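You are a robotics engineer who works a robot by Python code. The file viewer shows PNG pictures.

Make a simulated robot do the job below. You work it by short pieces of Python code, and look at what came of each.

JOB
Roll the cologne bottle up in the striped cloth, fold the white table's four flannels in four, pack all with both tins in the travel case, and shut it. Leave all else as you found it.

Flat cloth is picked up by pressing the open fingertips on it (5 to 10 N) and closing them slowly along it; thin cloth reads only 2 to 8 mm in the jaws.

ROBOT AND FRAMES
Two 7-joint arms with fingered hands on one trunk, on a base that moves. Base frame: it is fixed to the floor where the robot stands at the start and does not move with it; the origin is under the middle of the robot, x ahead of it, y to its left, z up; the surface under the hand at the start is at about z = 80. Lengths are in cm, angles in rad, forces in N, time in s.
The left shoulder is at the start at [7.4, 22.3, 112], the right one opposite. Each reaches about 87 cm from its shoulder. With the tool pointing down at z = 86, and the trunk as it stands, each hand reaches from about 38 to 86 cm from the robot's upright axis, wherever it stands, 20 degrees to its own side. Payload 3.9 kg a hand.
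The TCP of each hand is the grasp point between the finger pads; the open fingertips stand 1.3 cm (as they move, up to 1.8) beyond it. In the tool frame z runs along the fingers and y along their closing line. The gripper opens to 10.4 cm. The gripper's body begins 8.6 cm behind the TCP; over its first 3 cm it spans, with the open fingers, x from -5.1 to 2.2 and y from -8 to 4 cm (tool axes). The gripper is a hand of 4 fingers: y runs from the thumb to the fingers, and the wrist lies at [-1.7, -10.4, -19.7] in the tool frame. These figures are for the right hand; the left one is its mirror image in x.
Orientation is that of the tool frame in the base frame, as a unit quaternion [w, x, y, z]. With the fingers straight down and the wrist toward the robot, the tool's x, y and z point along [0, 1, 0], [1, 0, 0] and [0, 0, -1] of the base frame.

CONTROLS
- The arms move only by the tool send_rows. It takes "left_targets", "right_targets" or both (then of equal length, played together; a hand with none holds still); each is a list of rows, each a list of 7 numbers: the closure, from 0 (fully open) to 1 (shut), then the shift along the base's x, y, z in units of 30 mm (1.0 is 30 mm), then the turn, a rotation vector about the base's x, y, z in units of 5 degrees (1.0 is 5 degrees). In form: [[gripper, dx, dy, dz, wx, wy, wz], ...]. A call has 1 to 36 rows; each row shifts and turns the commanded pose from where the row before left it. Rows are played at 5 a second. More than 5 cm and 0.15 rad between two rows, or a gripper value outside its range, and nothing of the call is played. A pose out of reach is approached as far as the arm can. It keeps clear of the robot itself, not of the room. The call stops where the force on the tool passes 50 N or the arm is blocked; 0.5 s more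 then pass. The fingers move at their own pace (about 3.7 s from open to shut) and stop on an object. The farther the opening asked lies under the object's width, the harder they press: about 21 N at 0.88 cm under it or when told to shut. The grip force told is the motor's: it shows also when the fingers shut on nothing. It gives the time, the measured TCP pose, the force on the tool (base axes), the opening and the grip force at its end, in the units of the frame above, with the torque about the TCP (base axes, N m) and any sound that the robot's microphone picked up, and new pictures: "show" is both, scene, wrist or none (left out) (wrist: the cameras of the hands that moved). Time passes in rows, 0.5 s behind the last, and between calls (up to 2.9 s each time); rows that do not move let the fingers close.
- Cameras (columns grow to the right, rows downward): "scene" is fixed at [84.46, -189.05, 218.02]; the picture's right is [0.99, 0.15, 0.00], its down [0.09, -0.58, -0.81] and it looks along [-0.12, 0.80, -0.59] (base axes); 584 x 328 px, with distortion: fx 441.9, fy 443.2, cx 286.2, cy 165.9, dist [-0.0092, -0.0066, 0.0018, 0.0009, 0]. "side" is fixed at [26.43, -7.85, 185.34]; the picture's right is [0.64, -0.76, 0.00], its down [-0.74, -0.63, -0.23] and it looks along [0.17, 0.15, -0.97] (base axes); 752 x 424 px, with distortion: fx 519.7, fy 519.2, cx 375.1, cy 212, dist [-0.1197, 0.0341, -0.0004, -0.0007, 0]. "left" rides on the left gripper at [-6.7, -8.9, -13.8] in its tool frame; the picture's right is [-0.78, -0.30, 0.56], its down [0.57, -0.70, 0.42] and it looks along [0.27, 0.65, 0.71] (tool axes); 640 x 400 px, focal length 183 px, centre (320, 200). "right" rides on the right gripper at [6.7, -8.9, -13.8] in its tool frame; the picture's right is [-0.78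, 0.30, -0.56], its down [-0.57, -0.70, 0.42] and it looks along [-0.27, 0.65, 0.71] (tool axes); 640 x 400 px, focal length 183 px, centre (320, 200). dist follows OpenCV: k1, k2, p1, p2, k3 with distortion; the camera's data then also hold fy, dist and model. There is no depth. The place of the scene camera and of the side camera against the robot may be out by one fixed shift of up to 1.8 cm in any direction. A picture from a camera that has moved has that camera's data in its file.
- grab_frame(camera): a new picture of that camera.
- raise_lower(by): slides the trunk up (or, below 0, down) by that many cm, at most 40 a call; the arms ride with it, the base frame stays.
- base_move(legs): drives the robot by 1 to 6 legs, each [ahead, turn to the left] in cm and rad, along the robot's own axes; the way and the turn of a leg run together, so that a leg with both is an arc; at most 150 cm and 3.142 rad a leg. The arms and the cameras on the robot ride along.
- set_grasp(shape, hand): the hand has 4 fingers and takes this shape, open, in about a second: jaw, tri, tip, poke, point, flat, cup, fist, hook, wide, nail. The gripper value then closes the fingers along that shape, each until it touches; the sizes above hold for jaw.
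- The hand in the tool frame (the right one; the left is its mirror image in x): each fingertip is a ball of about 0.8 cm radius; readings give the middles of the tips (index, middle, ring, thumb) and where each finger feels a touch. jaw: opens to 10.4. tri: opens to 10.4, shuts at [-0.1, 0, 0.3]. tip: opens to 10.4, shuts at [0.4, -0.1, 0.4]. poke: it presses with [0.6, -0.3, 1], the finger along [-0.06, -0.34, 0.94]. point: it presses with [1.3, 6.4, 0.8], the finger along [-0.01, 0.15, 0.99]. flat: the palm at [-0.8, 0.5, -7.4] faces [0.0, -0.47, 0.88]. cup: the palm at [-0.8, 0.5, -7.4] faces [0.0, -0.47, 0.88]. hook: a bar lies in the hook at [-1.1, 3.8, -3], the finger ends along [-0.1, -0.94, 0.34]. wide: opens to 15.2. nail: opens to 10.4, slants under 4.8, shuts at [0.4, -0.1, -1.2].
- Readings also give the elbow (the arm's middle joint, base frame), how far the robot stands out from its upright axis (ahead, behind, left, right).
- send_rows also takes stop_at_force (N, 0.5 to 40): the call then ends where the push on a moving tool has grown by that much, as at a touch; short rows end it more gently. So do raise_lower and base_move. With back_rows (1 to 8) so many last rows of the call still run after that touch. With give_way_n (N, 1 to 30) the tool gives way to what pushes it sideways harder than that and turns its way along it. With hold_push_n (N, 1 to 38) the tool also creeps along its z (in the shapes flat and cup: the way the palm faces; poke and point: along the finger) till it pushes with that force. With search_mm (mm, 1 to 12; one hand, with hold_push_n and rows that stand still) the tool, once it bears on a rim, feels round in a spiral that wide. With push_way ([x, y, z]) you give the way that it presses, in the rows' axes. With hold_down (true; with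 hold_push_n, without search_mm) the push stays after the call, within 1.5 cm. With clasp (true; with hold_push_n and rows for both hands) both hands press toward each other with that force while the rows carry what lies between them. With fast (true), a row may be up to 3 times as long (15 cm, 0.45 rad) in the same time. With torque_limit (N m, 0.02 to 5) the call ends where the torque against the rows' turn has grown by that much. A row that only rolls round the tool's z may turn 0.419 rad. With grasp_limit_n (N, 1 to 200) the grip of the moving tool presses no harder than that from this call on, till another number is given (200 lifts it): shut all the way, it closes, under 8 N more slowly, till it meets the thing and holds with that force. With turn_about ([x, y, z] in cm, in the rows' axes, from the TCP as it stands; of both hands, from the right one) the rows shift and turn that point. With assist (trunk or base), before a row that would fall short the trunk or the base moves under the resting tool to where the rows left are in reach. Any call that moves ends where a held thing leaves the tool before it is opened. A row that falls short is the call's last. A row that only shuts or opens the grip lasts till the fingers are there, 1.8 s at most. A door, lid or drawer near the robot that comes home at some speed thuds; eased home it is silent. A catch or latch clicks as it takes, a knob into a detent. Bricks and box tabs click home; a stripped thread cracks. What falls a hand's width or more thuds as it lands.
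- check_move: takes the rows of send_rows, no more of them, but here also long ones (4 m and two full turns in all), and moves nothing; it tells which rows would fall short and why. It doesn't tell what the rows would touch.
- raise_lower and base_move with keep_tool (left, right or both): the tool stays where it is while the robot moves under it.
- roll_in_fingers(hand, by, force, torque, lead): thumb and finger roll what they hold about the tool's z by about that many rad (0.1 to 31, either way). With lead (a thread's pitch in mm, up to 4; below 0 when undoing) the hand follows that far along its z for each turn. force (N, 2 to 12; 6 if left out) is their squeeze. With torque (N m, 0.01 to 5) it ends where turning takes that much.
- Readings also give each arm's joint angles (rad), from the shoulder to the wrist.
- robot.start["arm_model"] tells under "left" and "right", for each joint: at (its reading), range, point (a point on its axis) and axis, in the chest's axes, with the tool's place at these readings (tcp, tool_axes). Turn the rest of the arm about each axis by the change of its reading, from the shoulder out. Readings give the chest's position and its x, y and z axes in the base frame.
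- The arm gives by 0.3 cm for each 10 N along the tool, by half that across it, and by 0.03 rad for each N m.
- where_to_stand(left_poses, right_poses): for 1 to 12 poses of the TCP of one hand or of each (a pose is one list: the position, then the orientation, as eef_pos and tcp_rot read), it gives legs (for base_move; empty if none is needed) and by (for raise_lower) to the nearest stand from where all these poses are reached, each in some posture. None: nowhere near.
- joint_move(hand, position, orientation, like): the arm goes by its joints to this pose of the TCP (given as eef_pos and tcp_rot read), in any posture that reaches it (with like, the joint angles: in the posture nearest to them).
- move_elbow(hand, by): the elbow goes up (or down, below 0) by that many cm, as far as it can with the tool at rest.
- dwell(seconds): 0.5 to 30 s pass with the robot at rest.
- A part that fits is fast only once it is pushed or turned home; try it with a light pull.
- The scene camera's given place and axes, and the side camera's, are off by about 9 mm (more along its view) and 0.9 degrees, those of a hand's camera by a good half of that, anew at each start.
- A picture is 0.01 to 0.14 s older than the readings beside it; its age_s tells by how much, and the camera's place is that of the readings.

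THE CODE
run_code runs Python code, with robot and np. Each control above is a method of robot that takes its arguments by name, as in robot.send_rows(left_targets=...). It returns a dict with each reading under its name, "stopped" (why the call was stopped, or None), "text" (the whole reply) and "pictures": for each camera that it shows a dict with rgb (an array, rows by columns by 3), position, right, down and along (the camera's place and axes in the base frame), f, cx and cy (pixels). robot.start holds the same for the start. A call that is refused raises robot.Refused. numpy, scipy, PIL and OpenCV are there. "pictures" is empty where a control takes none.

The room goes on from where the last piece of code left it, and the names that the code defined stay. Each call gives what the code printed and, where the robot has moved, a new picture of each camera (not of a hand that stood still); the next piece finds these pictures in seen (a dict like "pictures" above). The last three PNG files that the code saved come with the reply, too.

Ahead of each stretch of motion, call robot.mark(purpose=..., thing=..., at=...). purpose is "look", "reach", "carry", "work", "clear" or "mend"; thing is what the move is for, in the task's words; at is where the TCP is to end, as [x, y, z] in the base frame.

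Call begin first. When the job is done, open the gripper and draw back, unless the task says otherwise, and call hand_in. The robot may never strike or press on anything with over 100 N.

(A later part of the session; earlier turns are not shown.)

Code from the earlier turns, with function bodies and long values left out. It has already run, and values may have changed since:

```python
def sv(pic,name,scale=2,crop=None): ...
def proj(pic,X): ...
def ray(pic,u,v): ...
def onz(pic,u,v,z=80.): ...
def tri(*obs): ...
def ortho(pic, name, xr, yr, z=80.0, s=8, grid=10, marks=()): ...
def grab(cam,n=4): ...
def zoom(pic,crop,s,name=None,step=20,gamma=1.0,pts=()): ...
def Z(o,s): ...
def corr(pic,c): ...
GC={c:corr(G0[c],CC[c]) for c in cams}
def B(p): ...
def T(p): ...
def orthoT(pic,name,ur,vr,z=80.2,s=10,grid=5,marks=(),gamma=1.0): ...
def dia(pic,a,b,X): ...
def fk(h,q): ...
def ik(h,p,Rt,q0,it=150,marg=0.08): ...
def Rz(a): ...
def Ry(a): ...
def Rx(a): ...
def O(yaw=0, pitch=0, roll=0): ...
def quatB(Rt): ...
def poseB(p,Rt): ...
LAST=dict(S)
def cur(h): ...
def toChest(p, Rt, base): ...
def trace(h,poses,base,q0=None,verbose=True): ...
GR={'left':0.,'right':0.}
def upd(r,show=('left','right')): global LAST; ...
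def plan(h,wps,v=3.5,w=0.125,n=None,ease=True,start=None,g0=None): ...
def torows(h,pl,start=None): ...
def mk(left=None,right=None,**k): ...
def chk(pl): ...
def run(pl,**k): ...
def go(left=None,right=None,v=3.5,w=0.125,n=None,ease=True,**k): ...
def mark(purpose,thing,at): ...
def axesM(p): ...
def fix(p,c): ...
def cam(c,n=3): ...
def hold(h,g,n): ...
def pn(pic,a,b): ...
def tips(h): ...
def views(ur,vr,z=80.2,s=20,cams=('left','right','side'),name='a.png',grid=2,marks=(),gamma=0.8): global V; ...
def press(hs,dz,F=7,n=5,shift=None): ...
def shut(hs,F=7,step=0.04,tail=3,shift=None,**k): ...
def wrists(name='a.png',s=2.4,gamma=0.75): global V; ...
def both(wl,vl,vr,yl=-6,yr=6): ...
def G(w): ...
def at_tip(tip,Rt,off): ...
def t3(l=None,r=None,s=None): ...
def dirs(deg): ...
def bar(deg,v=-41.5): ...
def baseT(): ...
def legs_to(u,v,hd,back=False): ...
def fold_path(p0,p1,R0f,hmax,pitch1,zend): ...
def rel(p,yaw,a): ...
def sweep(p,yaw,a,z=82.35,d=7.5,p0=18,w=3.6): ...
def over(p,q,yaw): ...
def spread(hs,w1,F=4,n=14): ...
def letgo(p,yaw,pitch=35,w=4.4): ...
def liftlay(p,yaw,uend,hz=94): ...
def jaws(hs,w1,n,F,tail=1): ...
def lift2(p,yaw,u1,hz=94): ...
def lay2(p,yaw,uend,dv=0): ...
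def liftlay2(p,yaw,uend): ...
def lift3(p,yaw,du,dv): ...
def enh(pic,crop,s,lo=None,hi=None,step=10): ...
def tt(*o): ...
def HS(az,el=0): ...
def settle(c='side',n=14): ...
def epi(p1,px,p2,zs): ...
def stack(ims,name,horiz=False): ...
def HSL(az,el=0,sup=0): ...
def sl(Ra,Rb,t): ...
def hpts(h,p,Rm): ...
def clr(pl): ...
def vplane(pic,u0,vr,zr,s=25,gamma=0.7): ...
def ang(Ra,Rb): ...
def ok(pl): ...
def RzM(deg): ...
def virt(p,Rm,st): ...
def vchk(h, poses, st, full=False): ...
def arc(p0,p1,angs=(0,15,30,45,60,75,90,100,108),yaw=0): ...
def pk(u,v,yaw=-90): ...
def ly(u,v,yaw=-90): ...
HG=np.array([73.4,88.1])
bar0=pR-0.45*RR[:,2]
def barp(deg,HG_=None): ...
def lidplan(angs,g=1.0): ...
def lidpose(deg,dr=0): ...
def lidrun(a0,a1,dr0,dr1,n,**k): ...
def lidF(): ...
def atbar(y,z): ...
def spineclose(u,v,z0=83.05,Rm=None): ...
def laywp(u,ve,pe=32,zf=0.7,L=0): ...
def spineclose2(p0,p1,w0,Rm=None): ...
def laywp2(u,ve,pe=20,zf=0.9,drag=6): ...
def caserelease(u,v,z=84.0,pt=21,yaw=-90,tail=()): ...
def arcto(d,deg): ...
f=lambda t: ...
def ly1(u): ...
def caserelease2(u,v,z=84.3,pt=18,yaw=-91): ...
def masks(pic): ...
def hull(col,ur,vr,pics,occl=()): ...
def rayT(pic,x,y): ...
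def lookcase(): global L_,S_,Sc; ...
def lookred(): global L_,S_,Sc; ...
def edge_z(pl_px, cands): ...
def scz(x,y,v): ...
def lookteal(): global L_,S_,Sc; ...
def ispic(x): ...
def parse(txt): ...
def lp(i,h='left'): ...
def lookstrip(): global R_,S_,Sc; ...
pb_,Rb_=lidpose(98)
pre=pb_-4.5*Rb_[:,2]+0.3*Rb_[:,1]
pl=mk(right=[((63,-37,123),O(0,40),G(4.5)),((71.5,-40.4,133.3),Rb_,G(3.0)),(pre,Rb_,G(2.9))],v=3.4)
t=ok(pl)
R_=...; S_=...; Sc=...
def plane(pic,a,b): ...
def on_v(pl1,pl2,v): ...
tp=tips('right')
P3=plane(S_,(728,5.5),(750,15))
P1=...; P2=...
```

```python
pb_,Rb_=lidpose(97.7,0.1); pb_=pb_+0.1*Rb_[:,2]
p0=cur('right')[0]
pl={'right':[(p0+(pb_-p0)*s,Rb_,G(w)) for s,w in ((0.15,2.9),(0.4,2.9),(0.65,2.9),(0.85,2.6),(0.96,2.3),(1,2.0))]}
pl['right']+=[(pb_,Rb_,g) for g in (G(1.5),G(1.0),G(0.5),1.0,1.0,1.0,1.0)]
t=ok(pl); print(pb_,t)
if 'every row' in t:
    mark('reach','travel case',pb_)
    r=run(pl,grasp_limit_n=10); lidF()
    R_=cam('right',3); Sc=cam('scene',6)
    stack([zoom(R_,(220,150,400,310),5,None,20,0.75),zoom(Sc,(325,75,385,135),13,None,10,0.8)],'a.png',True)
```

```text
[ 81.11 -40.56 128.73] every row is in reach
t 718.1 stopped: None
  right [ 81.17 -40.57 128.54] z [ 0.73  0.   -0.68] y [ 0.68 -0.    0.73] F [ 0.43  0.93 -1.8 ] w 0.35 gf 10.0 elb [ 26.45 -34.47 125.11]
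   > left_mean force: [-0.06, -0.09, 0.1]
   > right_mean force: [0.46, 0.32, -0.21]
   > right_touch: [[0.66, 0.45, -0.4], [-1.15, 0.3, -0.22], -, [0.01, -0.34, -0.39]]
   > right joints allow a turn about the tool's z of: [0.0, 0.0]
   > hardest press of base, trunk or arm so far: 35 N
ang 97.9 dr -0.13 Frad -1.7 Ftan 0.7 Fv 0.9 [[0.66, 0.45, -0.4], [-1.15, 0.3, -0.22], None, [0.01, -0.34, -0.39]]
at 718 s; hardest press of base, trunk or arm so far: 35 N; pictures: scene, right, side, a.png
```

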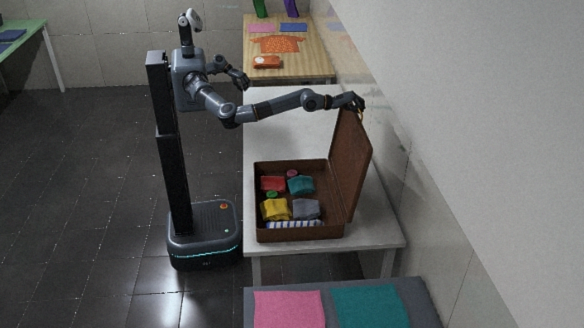

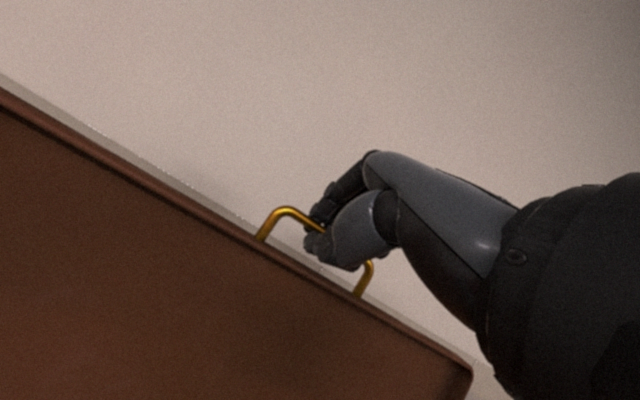

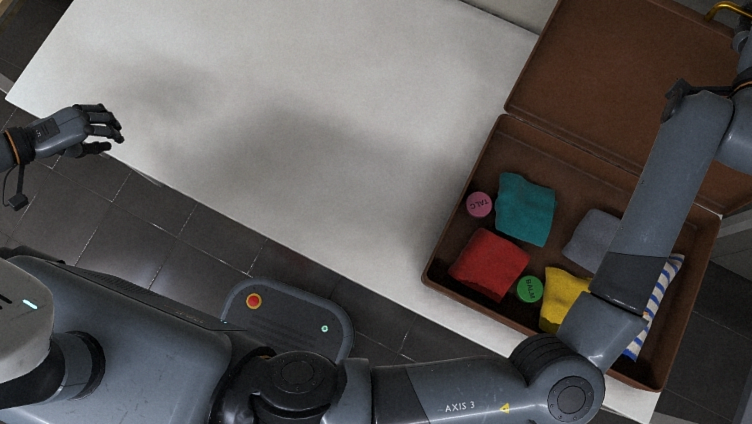

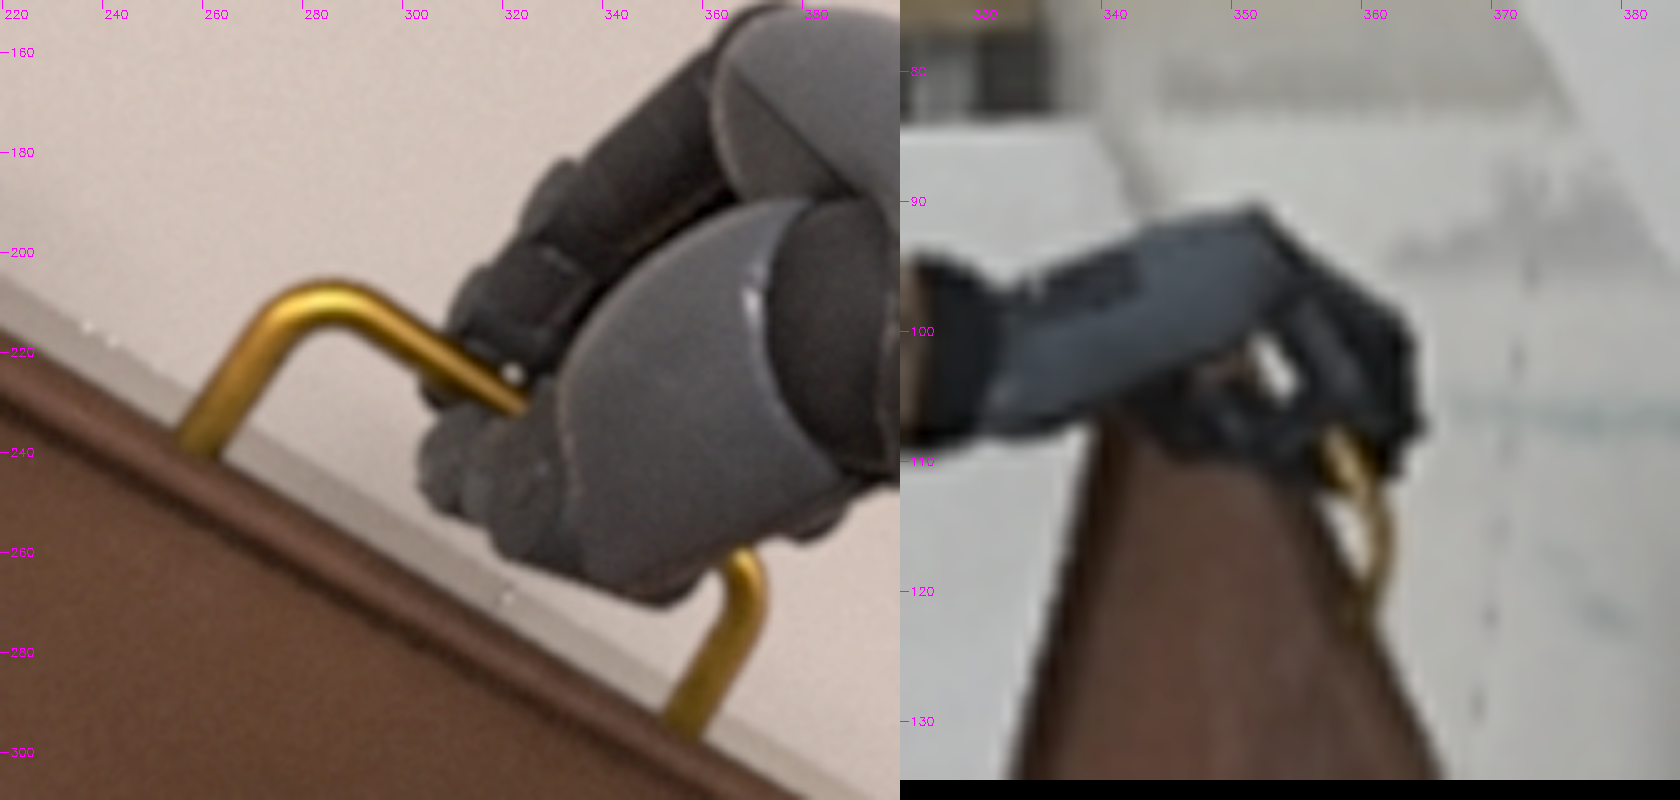

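```python
r=lidrun(97.9,55,-0.15,-0.4,15,stop_at_force=None) if False else lidrun(97.9,55,-0.15,-0.4,15)
R_=cam('right',2); Sc=cam('scene',4)
stack([zoom(R_,(220,150,400,310),5,None,20,0.75),zoom(Sc,(230,70,370,250),4.4,None,20,0.8)],'a.png',True)
```

```text
every row is in reach
t 721.4 stopped: None
  right [ 51.57 -40.48 122.77] z [ 0.79 -0.01 -0.61] y [0.61 0.01 0.79] F [ 3.57  2.03 -6.6 ] w 0.1 gf 10.0 elb [ -4.12 -35.   119.11]
   > right_touch: [[0.71, 0.35, -0.41], [-0.99, 0.21, -0.35], -, [0.03, -0.27, -0.52]]
   > right joints allow a turn about the tool's z of: [1.92, 0.0]
   > hardest press of base, trunk or arm so far: 35 N
ang 55.2 dr -0.16 Frad -7.5 Ftan -0.5 Fv 2.0 [[0.71, 0.35, -0.41], [-0.99, 0.21, -0.35], None, [0.03, -0.27, -0.52]]
at 721 s; hardest press of base, trunk or arm so far: 35 N; pictures: scene, right, side, a.png
```

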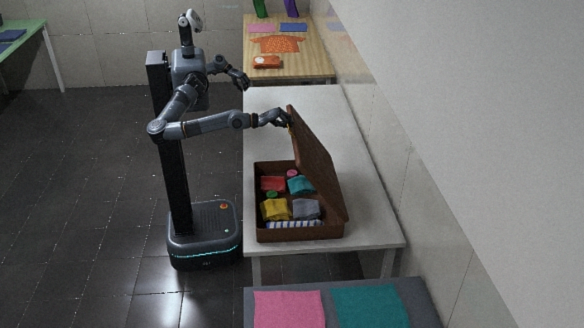

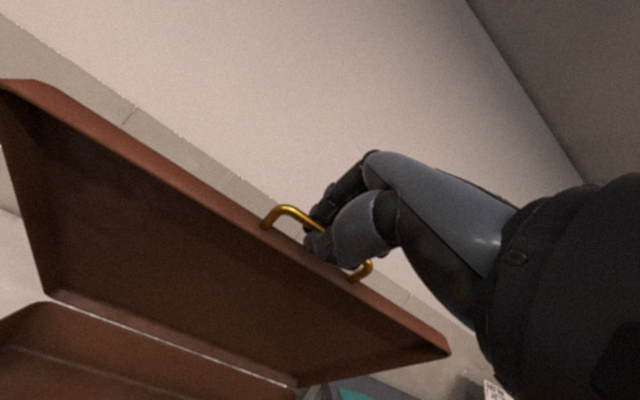

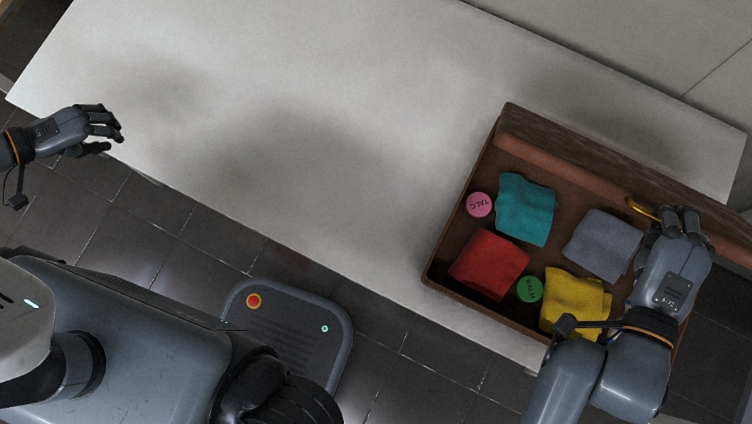

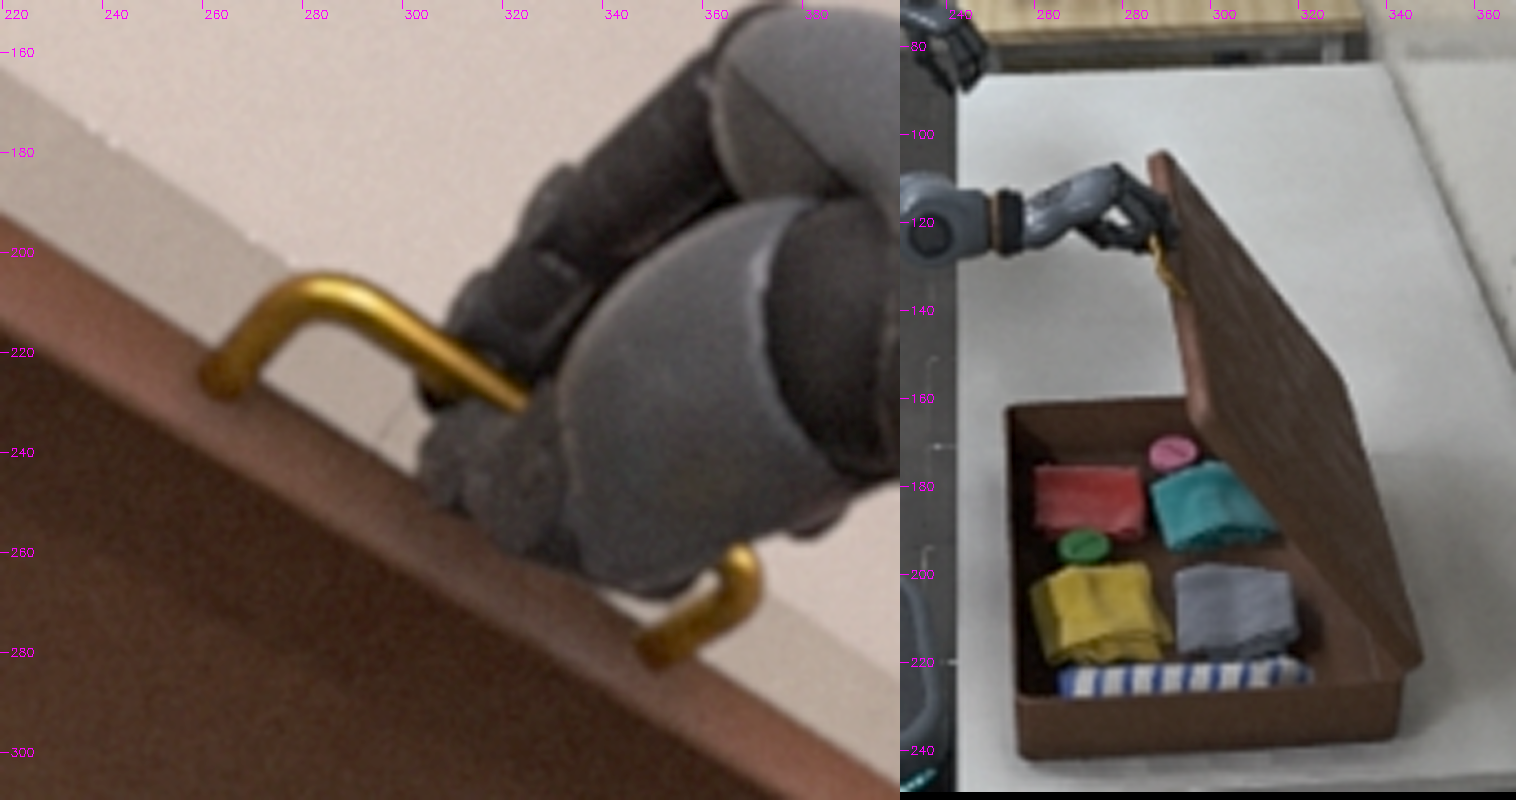

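```python
r=lidrun(55.2,4,-0.5,-0.3,18)
R_=cam('right',2); Sc=cam('scene',4)
stack([zoom(R_,(120,100,480,380),3,None,20,0.7),zoom(Sc,(215,140,365,250),5.5,None,20,0.8)],'a.png',True)
```

```text
every row is in reach
t 725.4 stopped: None
  right [ 32.77 -40.65  92.66] z [ 0.85 -0.   -0.53] y [0.53 0.   0.85] F [ 5.29  2.34 -1.9 ] w 0.06 gf 10.4 elb [ -7.   -12.93 102.49]
   > right_touch: [[0.61, 0.41, -0.27], [-0.91, 0.35, -0.13], -, [0.16, -0.05, -0.44]]
   > right joints allow a turn about the tool's z of: [1.396, -2.443]
   > hardest press of base, trunk or arm so far: 35 N
ang 4.3 dr -0.26 Frad -5.5 Ftan -1.3 Fv 2.3 [[0.61, 0.41, -0.27], [-0.91, 0.35, -0.13], None, [0.16, -0.05, -0.44]]
at 725 s; hardest press of base, trunk or arm so far: 35 N; pictures: scene, right, side, a.png
```

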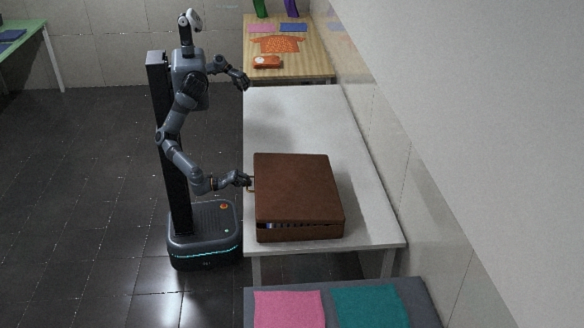

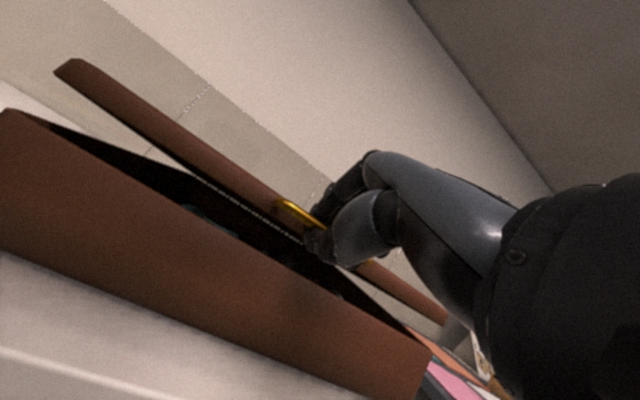

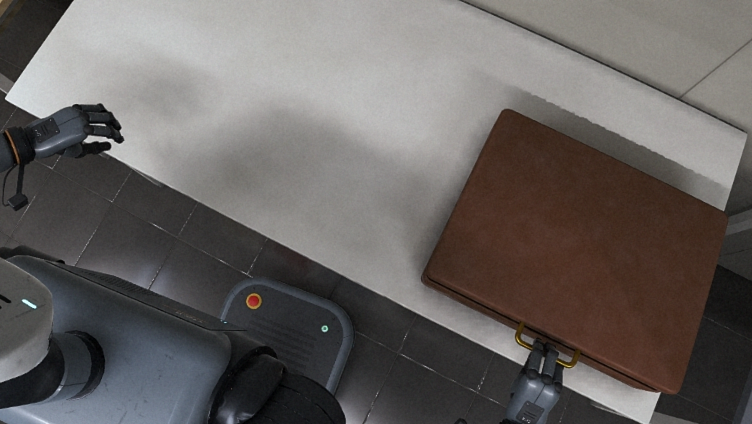

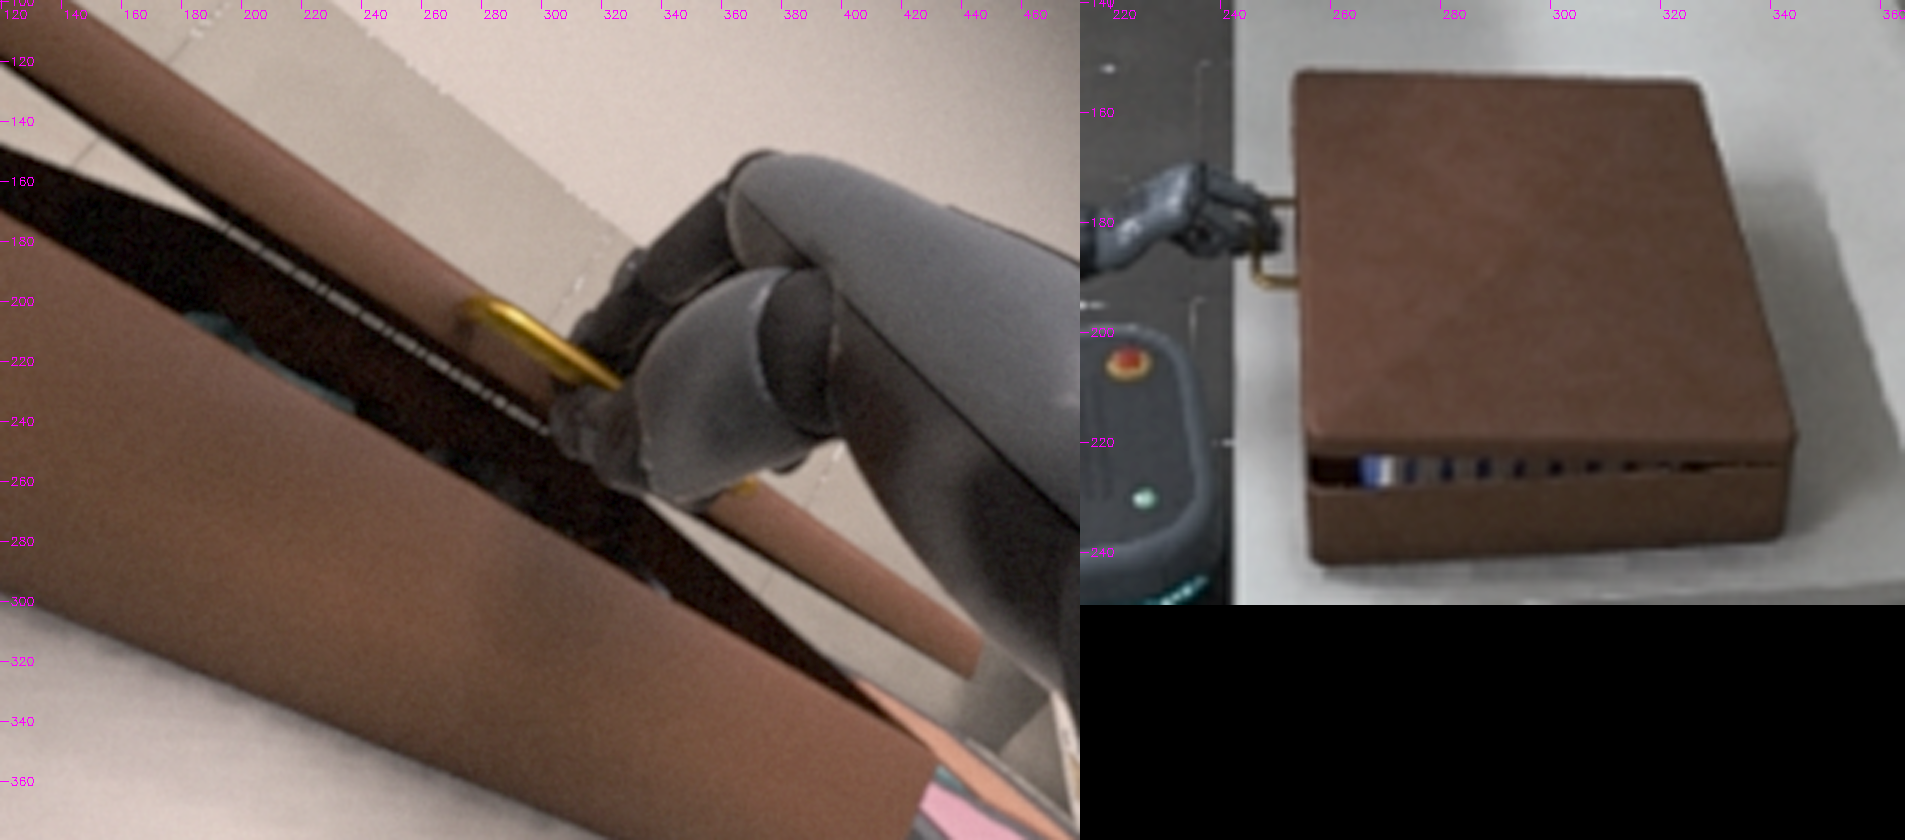

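```python
pl={'right':[(*lidpose(a,-0.45),1.0) for a in (3.6,2.8,2.0,1.4,0.9,0.5,0.1,-0.3,-0.7,-1.1)]}
t=ok(pl); print(t)
if 'every row' in t:
    mark('work','travel case',lidpose(0,-0.3)[0])
    r=run(pl,stop_at_force=6); lidF()
    R_=cam('right',3); Sc=cam('scene',6)
    s0c=robot.start['pictures']['scene']
    stack([zoom(R_,(0,40,480,380),2.2,None,20,0.7),zoom(Sc,(235,145,355,250),6.5,None,20,0.8)],'a.png',True)
    zoom(GC['scene'],(235,145,355,250),6.5,'b.png',20,0.8)
```

```text
every row is in reach
t 727.8 stopped: None
  right [ 32.6  -40.54  88.76] z [ 0.85  0.01 -0.53] y [ 0.53 -0.01  0.85] F [ 0.95 -0.33  1.1 ] w 0.06 gf 9.7 elb [ -5.47 -13.09 101.5 ]
   > right_touch: [[0.76, 0.83, -1.18], -, -, -]
   > right joints allow a turn about the tool's z of: [1.745, -2.269]
   > hardest press of base, trunk or arm so far: 35 N
ang -1.1 dr -0.36 Frad -0.9 Ftan 1.1 Fv -0.3 [[0.76, 0.83, -1.18], None, None, None]
at 728 s; hardest press of base, trunk or arm so far: 35 N; pictures: scene, right, side, a.png, b.png
```

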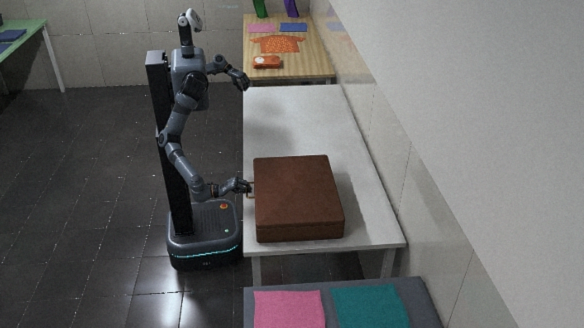

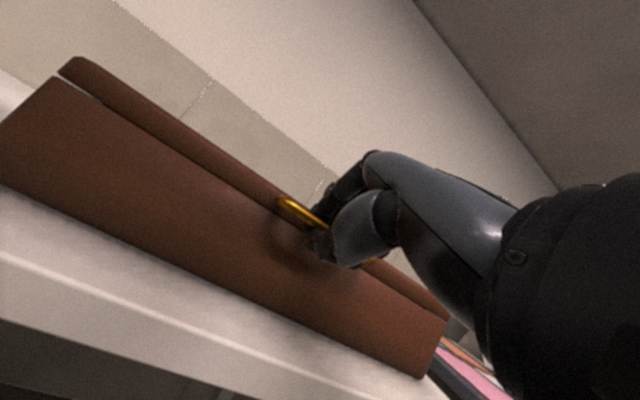

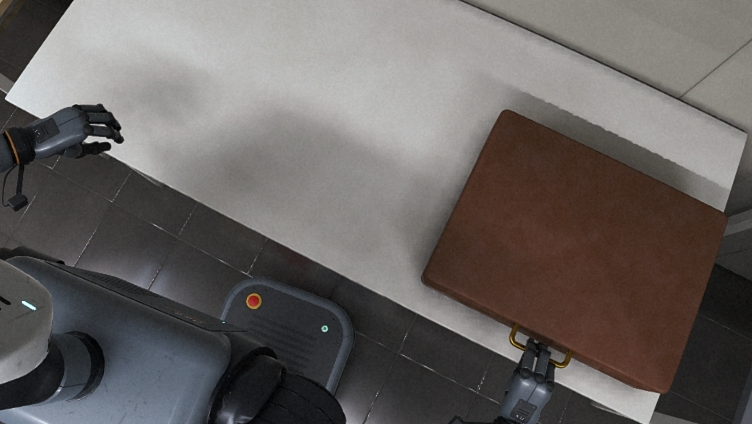

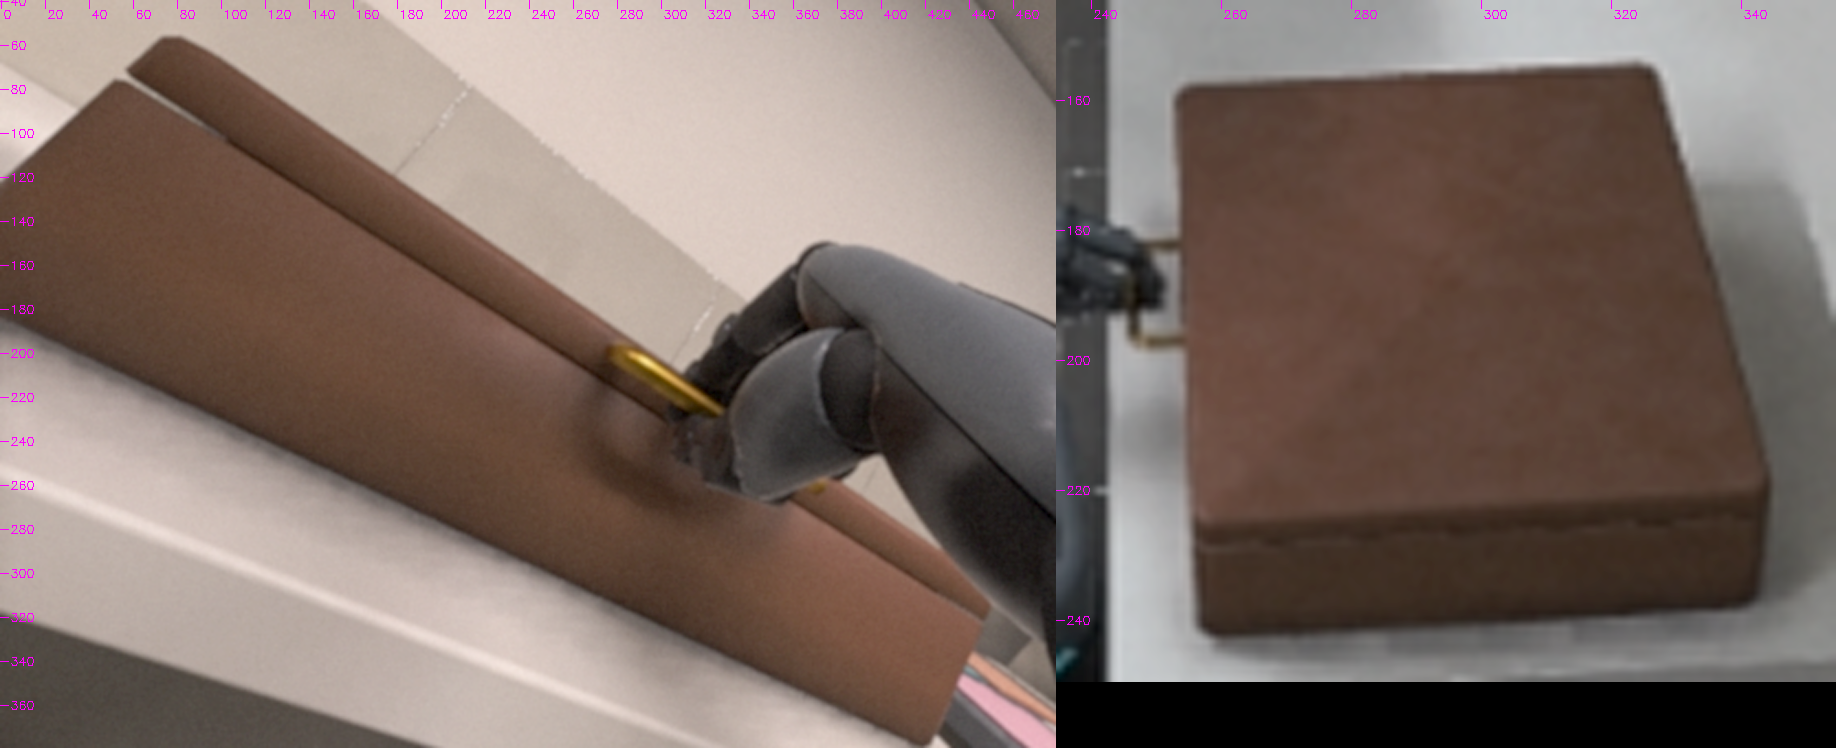

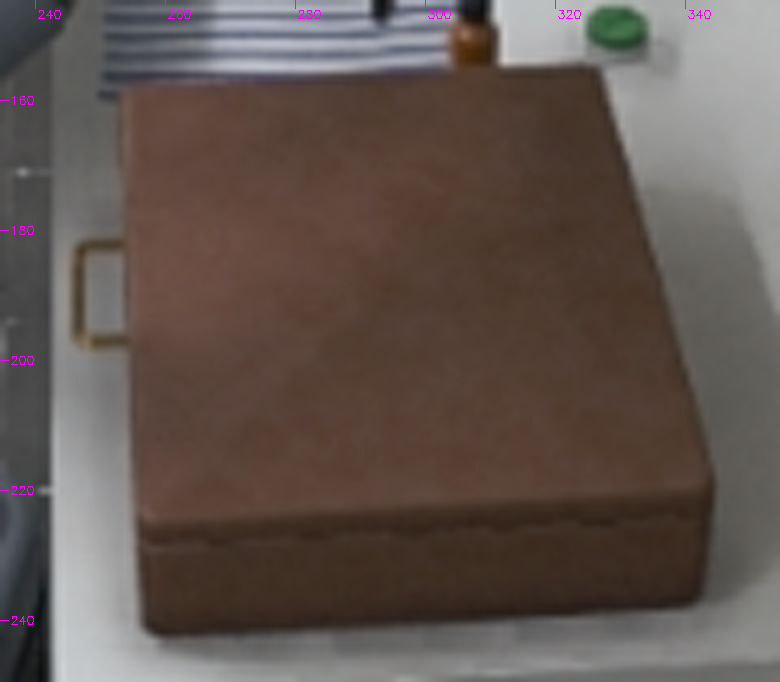

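```python
p0,R0=cur('right'); Rz_=O(0,58); y_,z_=Rz_[:,1],Rz_[:,2]
seq=[(0.15,0,0.9),(0.3,0.1,1.5),(0.45,0.3,2.1),(0.5,0.6,2.7),(0.5,1.2,3.3),(0.5,2.2,3.8),(0.5,3.6,4.2),(0.6,5.2,4.8)]
rr=[(p0+dy*y_-dz*z_,Rz_,G(w)) for dy,dz,w in seq]
best=None
for end,Re in (((22,-45,99),O(-8,50)),((23,-46,98),O(-10,48)),((24,-47,97),O(-12,45))):
    rows=rr+plan('right',[(end,Re,0.0)],start=rr[-1][:2],g0=rr[-1][2],v=3)
    pL,RL=cur('left'); n=len(rows)
    pl={'right':rows,'left':[(pL,RL,GR['left']*(1-(i+1)/n)) for i in range(n)]}
    t=ok(pl); print(end,n,t)
    if 'every row' in t: best=pl; break
if best:
    mark('clear','travel case',end)
    r=run(best,grasp_limit_n=200); settle('side',6)
    S_=cam('side',4); Sc=cam('scene',8)
    s0s=GC['side']; s0c=GC['scene']
    stack([zoom(s0c,(0,0,584,328),2.2,None,40,0.85),zoom(Sc,(0,0,584,328),2.2,None,40,0.85)],'a.png')
    stack([zoom(s0s,(0,0,752,424),1.7,None,40,0.9),zoom(S_,(0,0,752,424),1.7,None,40,0.9)],'b.png')
```

```text
(22, -45, 99) 20 every row is in reach
t 732.9 stopped: None
  right [ 22.16 -45.01  98.62] z [ 0.76 -0.11 -0.64] y [ 0.63 -0.08  0.77] F [-0.32 -0.03  0.  ] w 9.98 gf 0.1 elb [-14.1  -12.16 108.9 ]
  left [30.89 44.97 99.45] z [ 0.33 -0.18 -0.93] y [ 0.8  -0.46  0.38] F [-0.07  0.12 -0.1 ] w 9.76 gf 0.1 elb [-15.33  44.86 107.7 ]
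   > left joints allow a turn about the tool's z of: [3.84, -0.698]
   > right joints allow a turn about the tool's z of: [0.698, -2.443]
   > hardest press of base, trunk or arm so far: 35 N
settle 1 8.9
at 735 s; hardest press of base, trunk or arm so far: 35 N; pictures: scene, right, left, side, a.png, b.png
```

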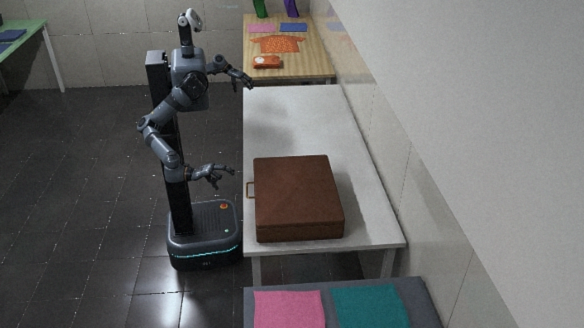

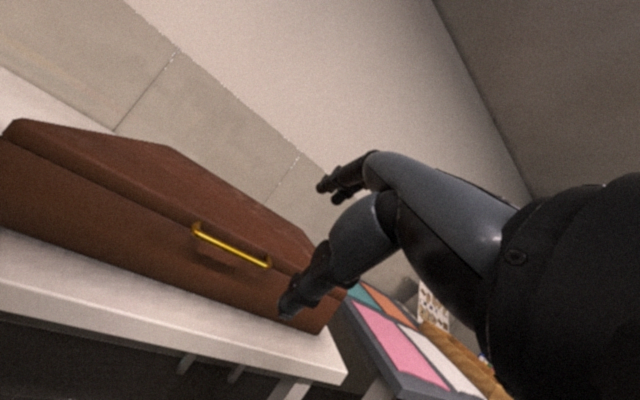

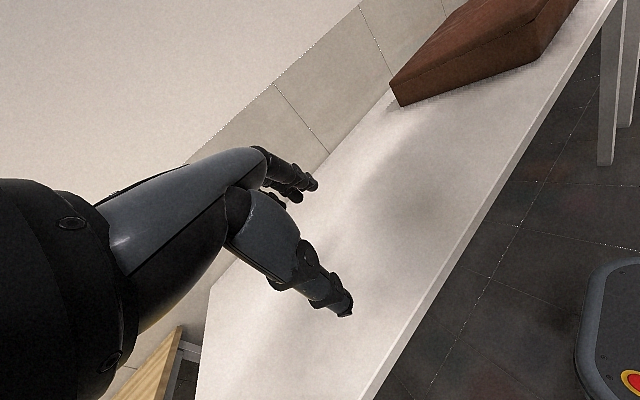

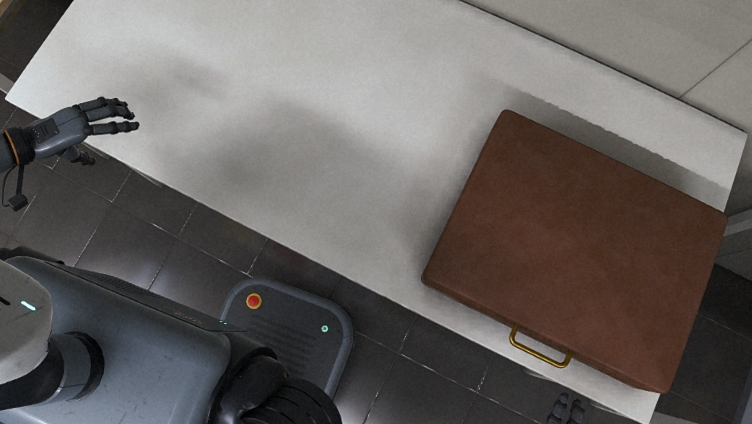

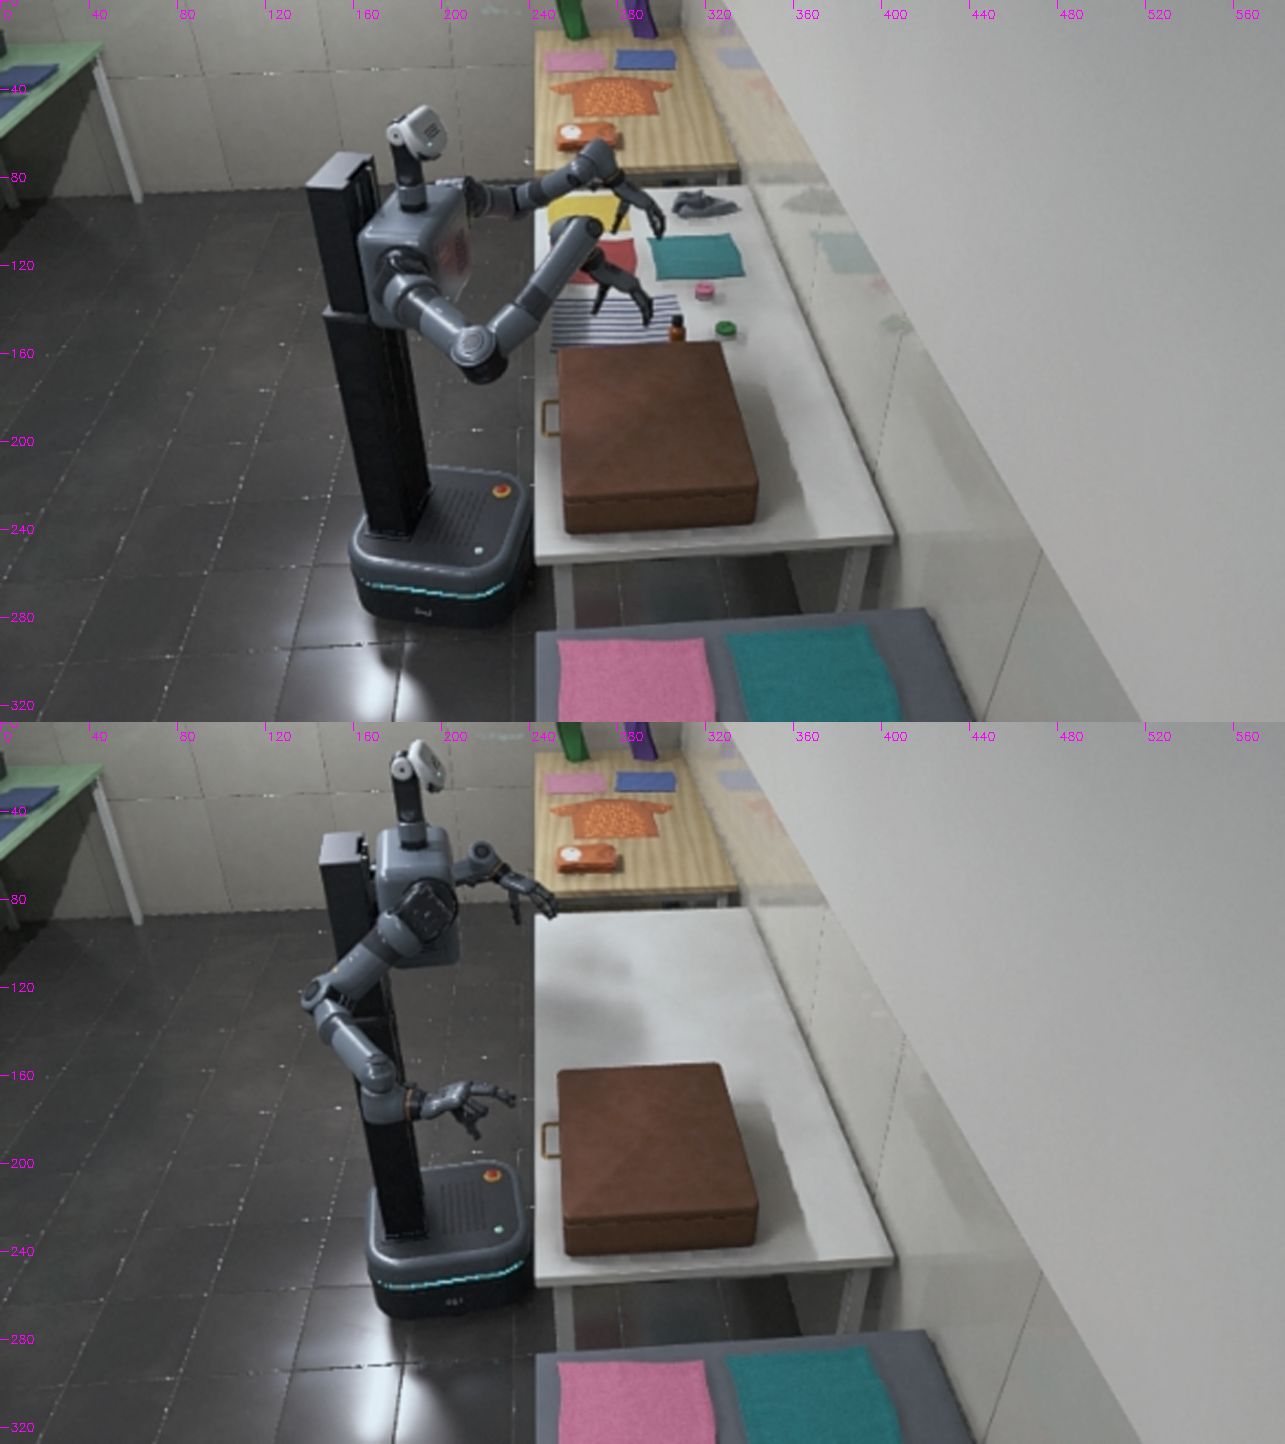

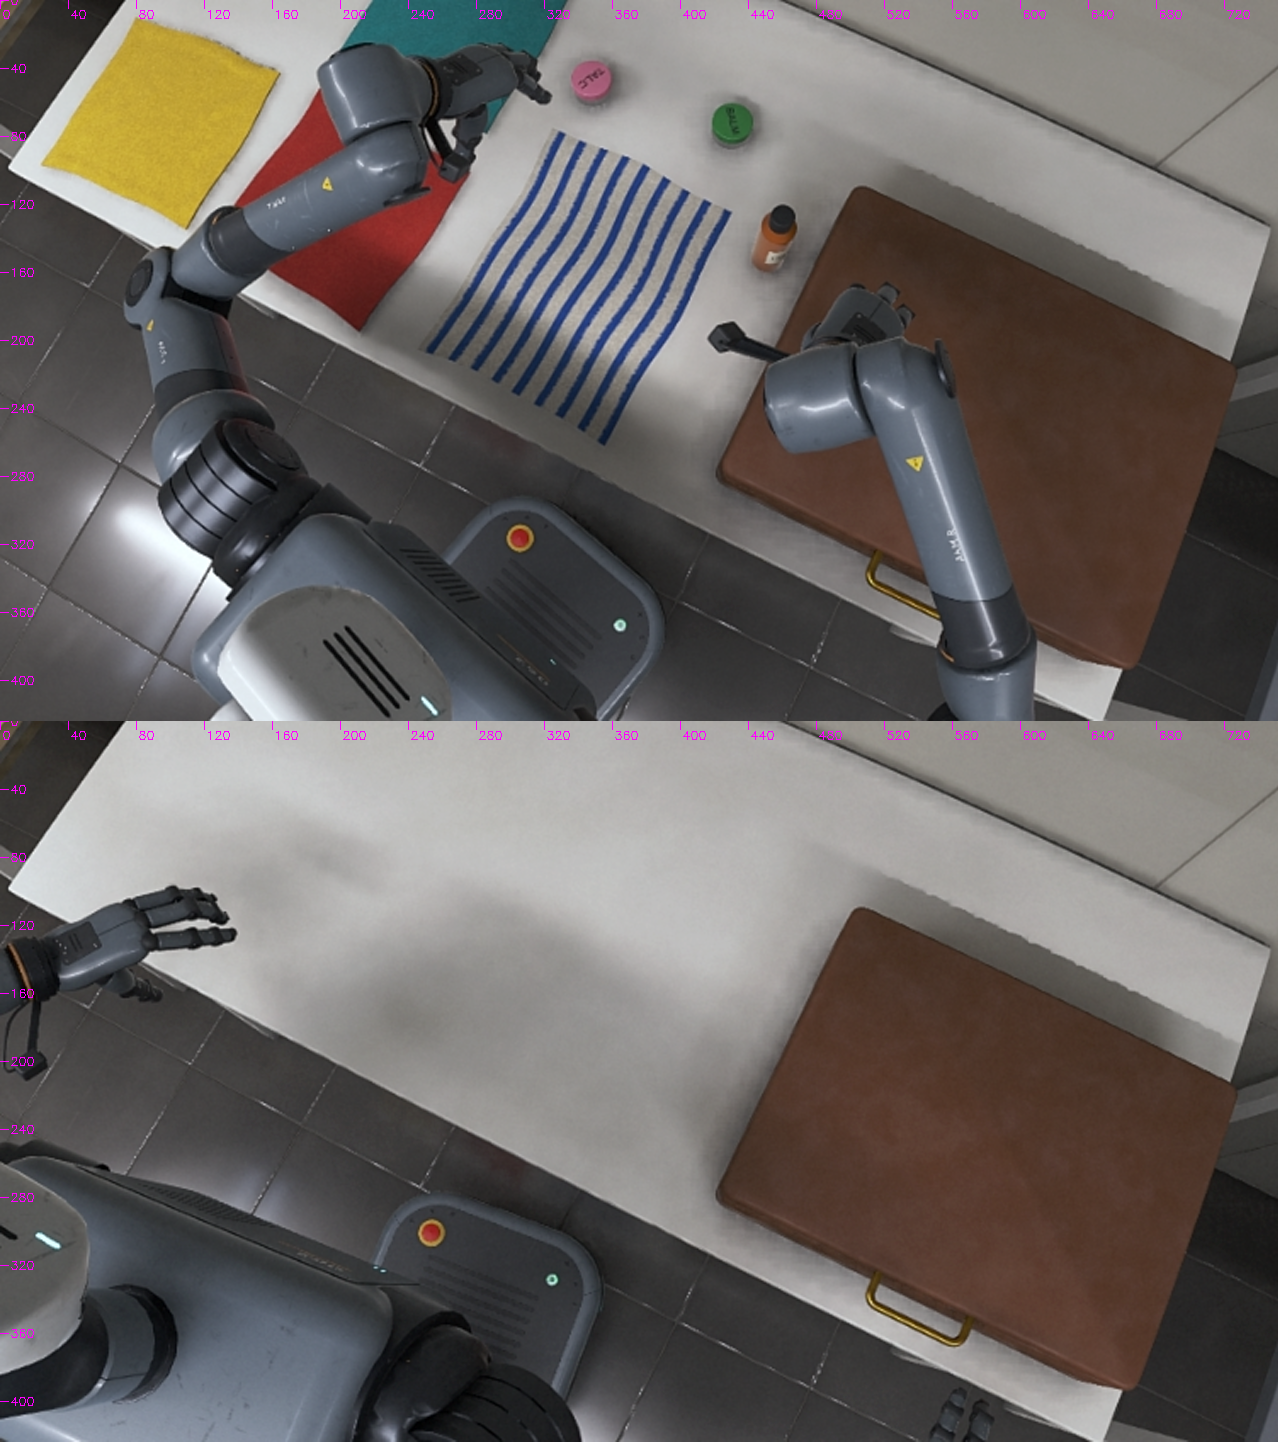

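Request:
hand_in()

```text
Handed in.
```

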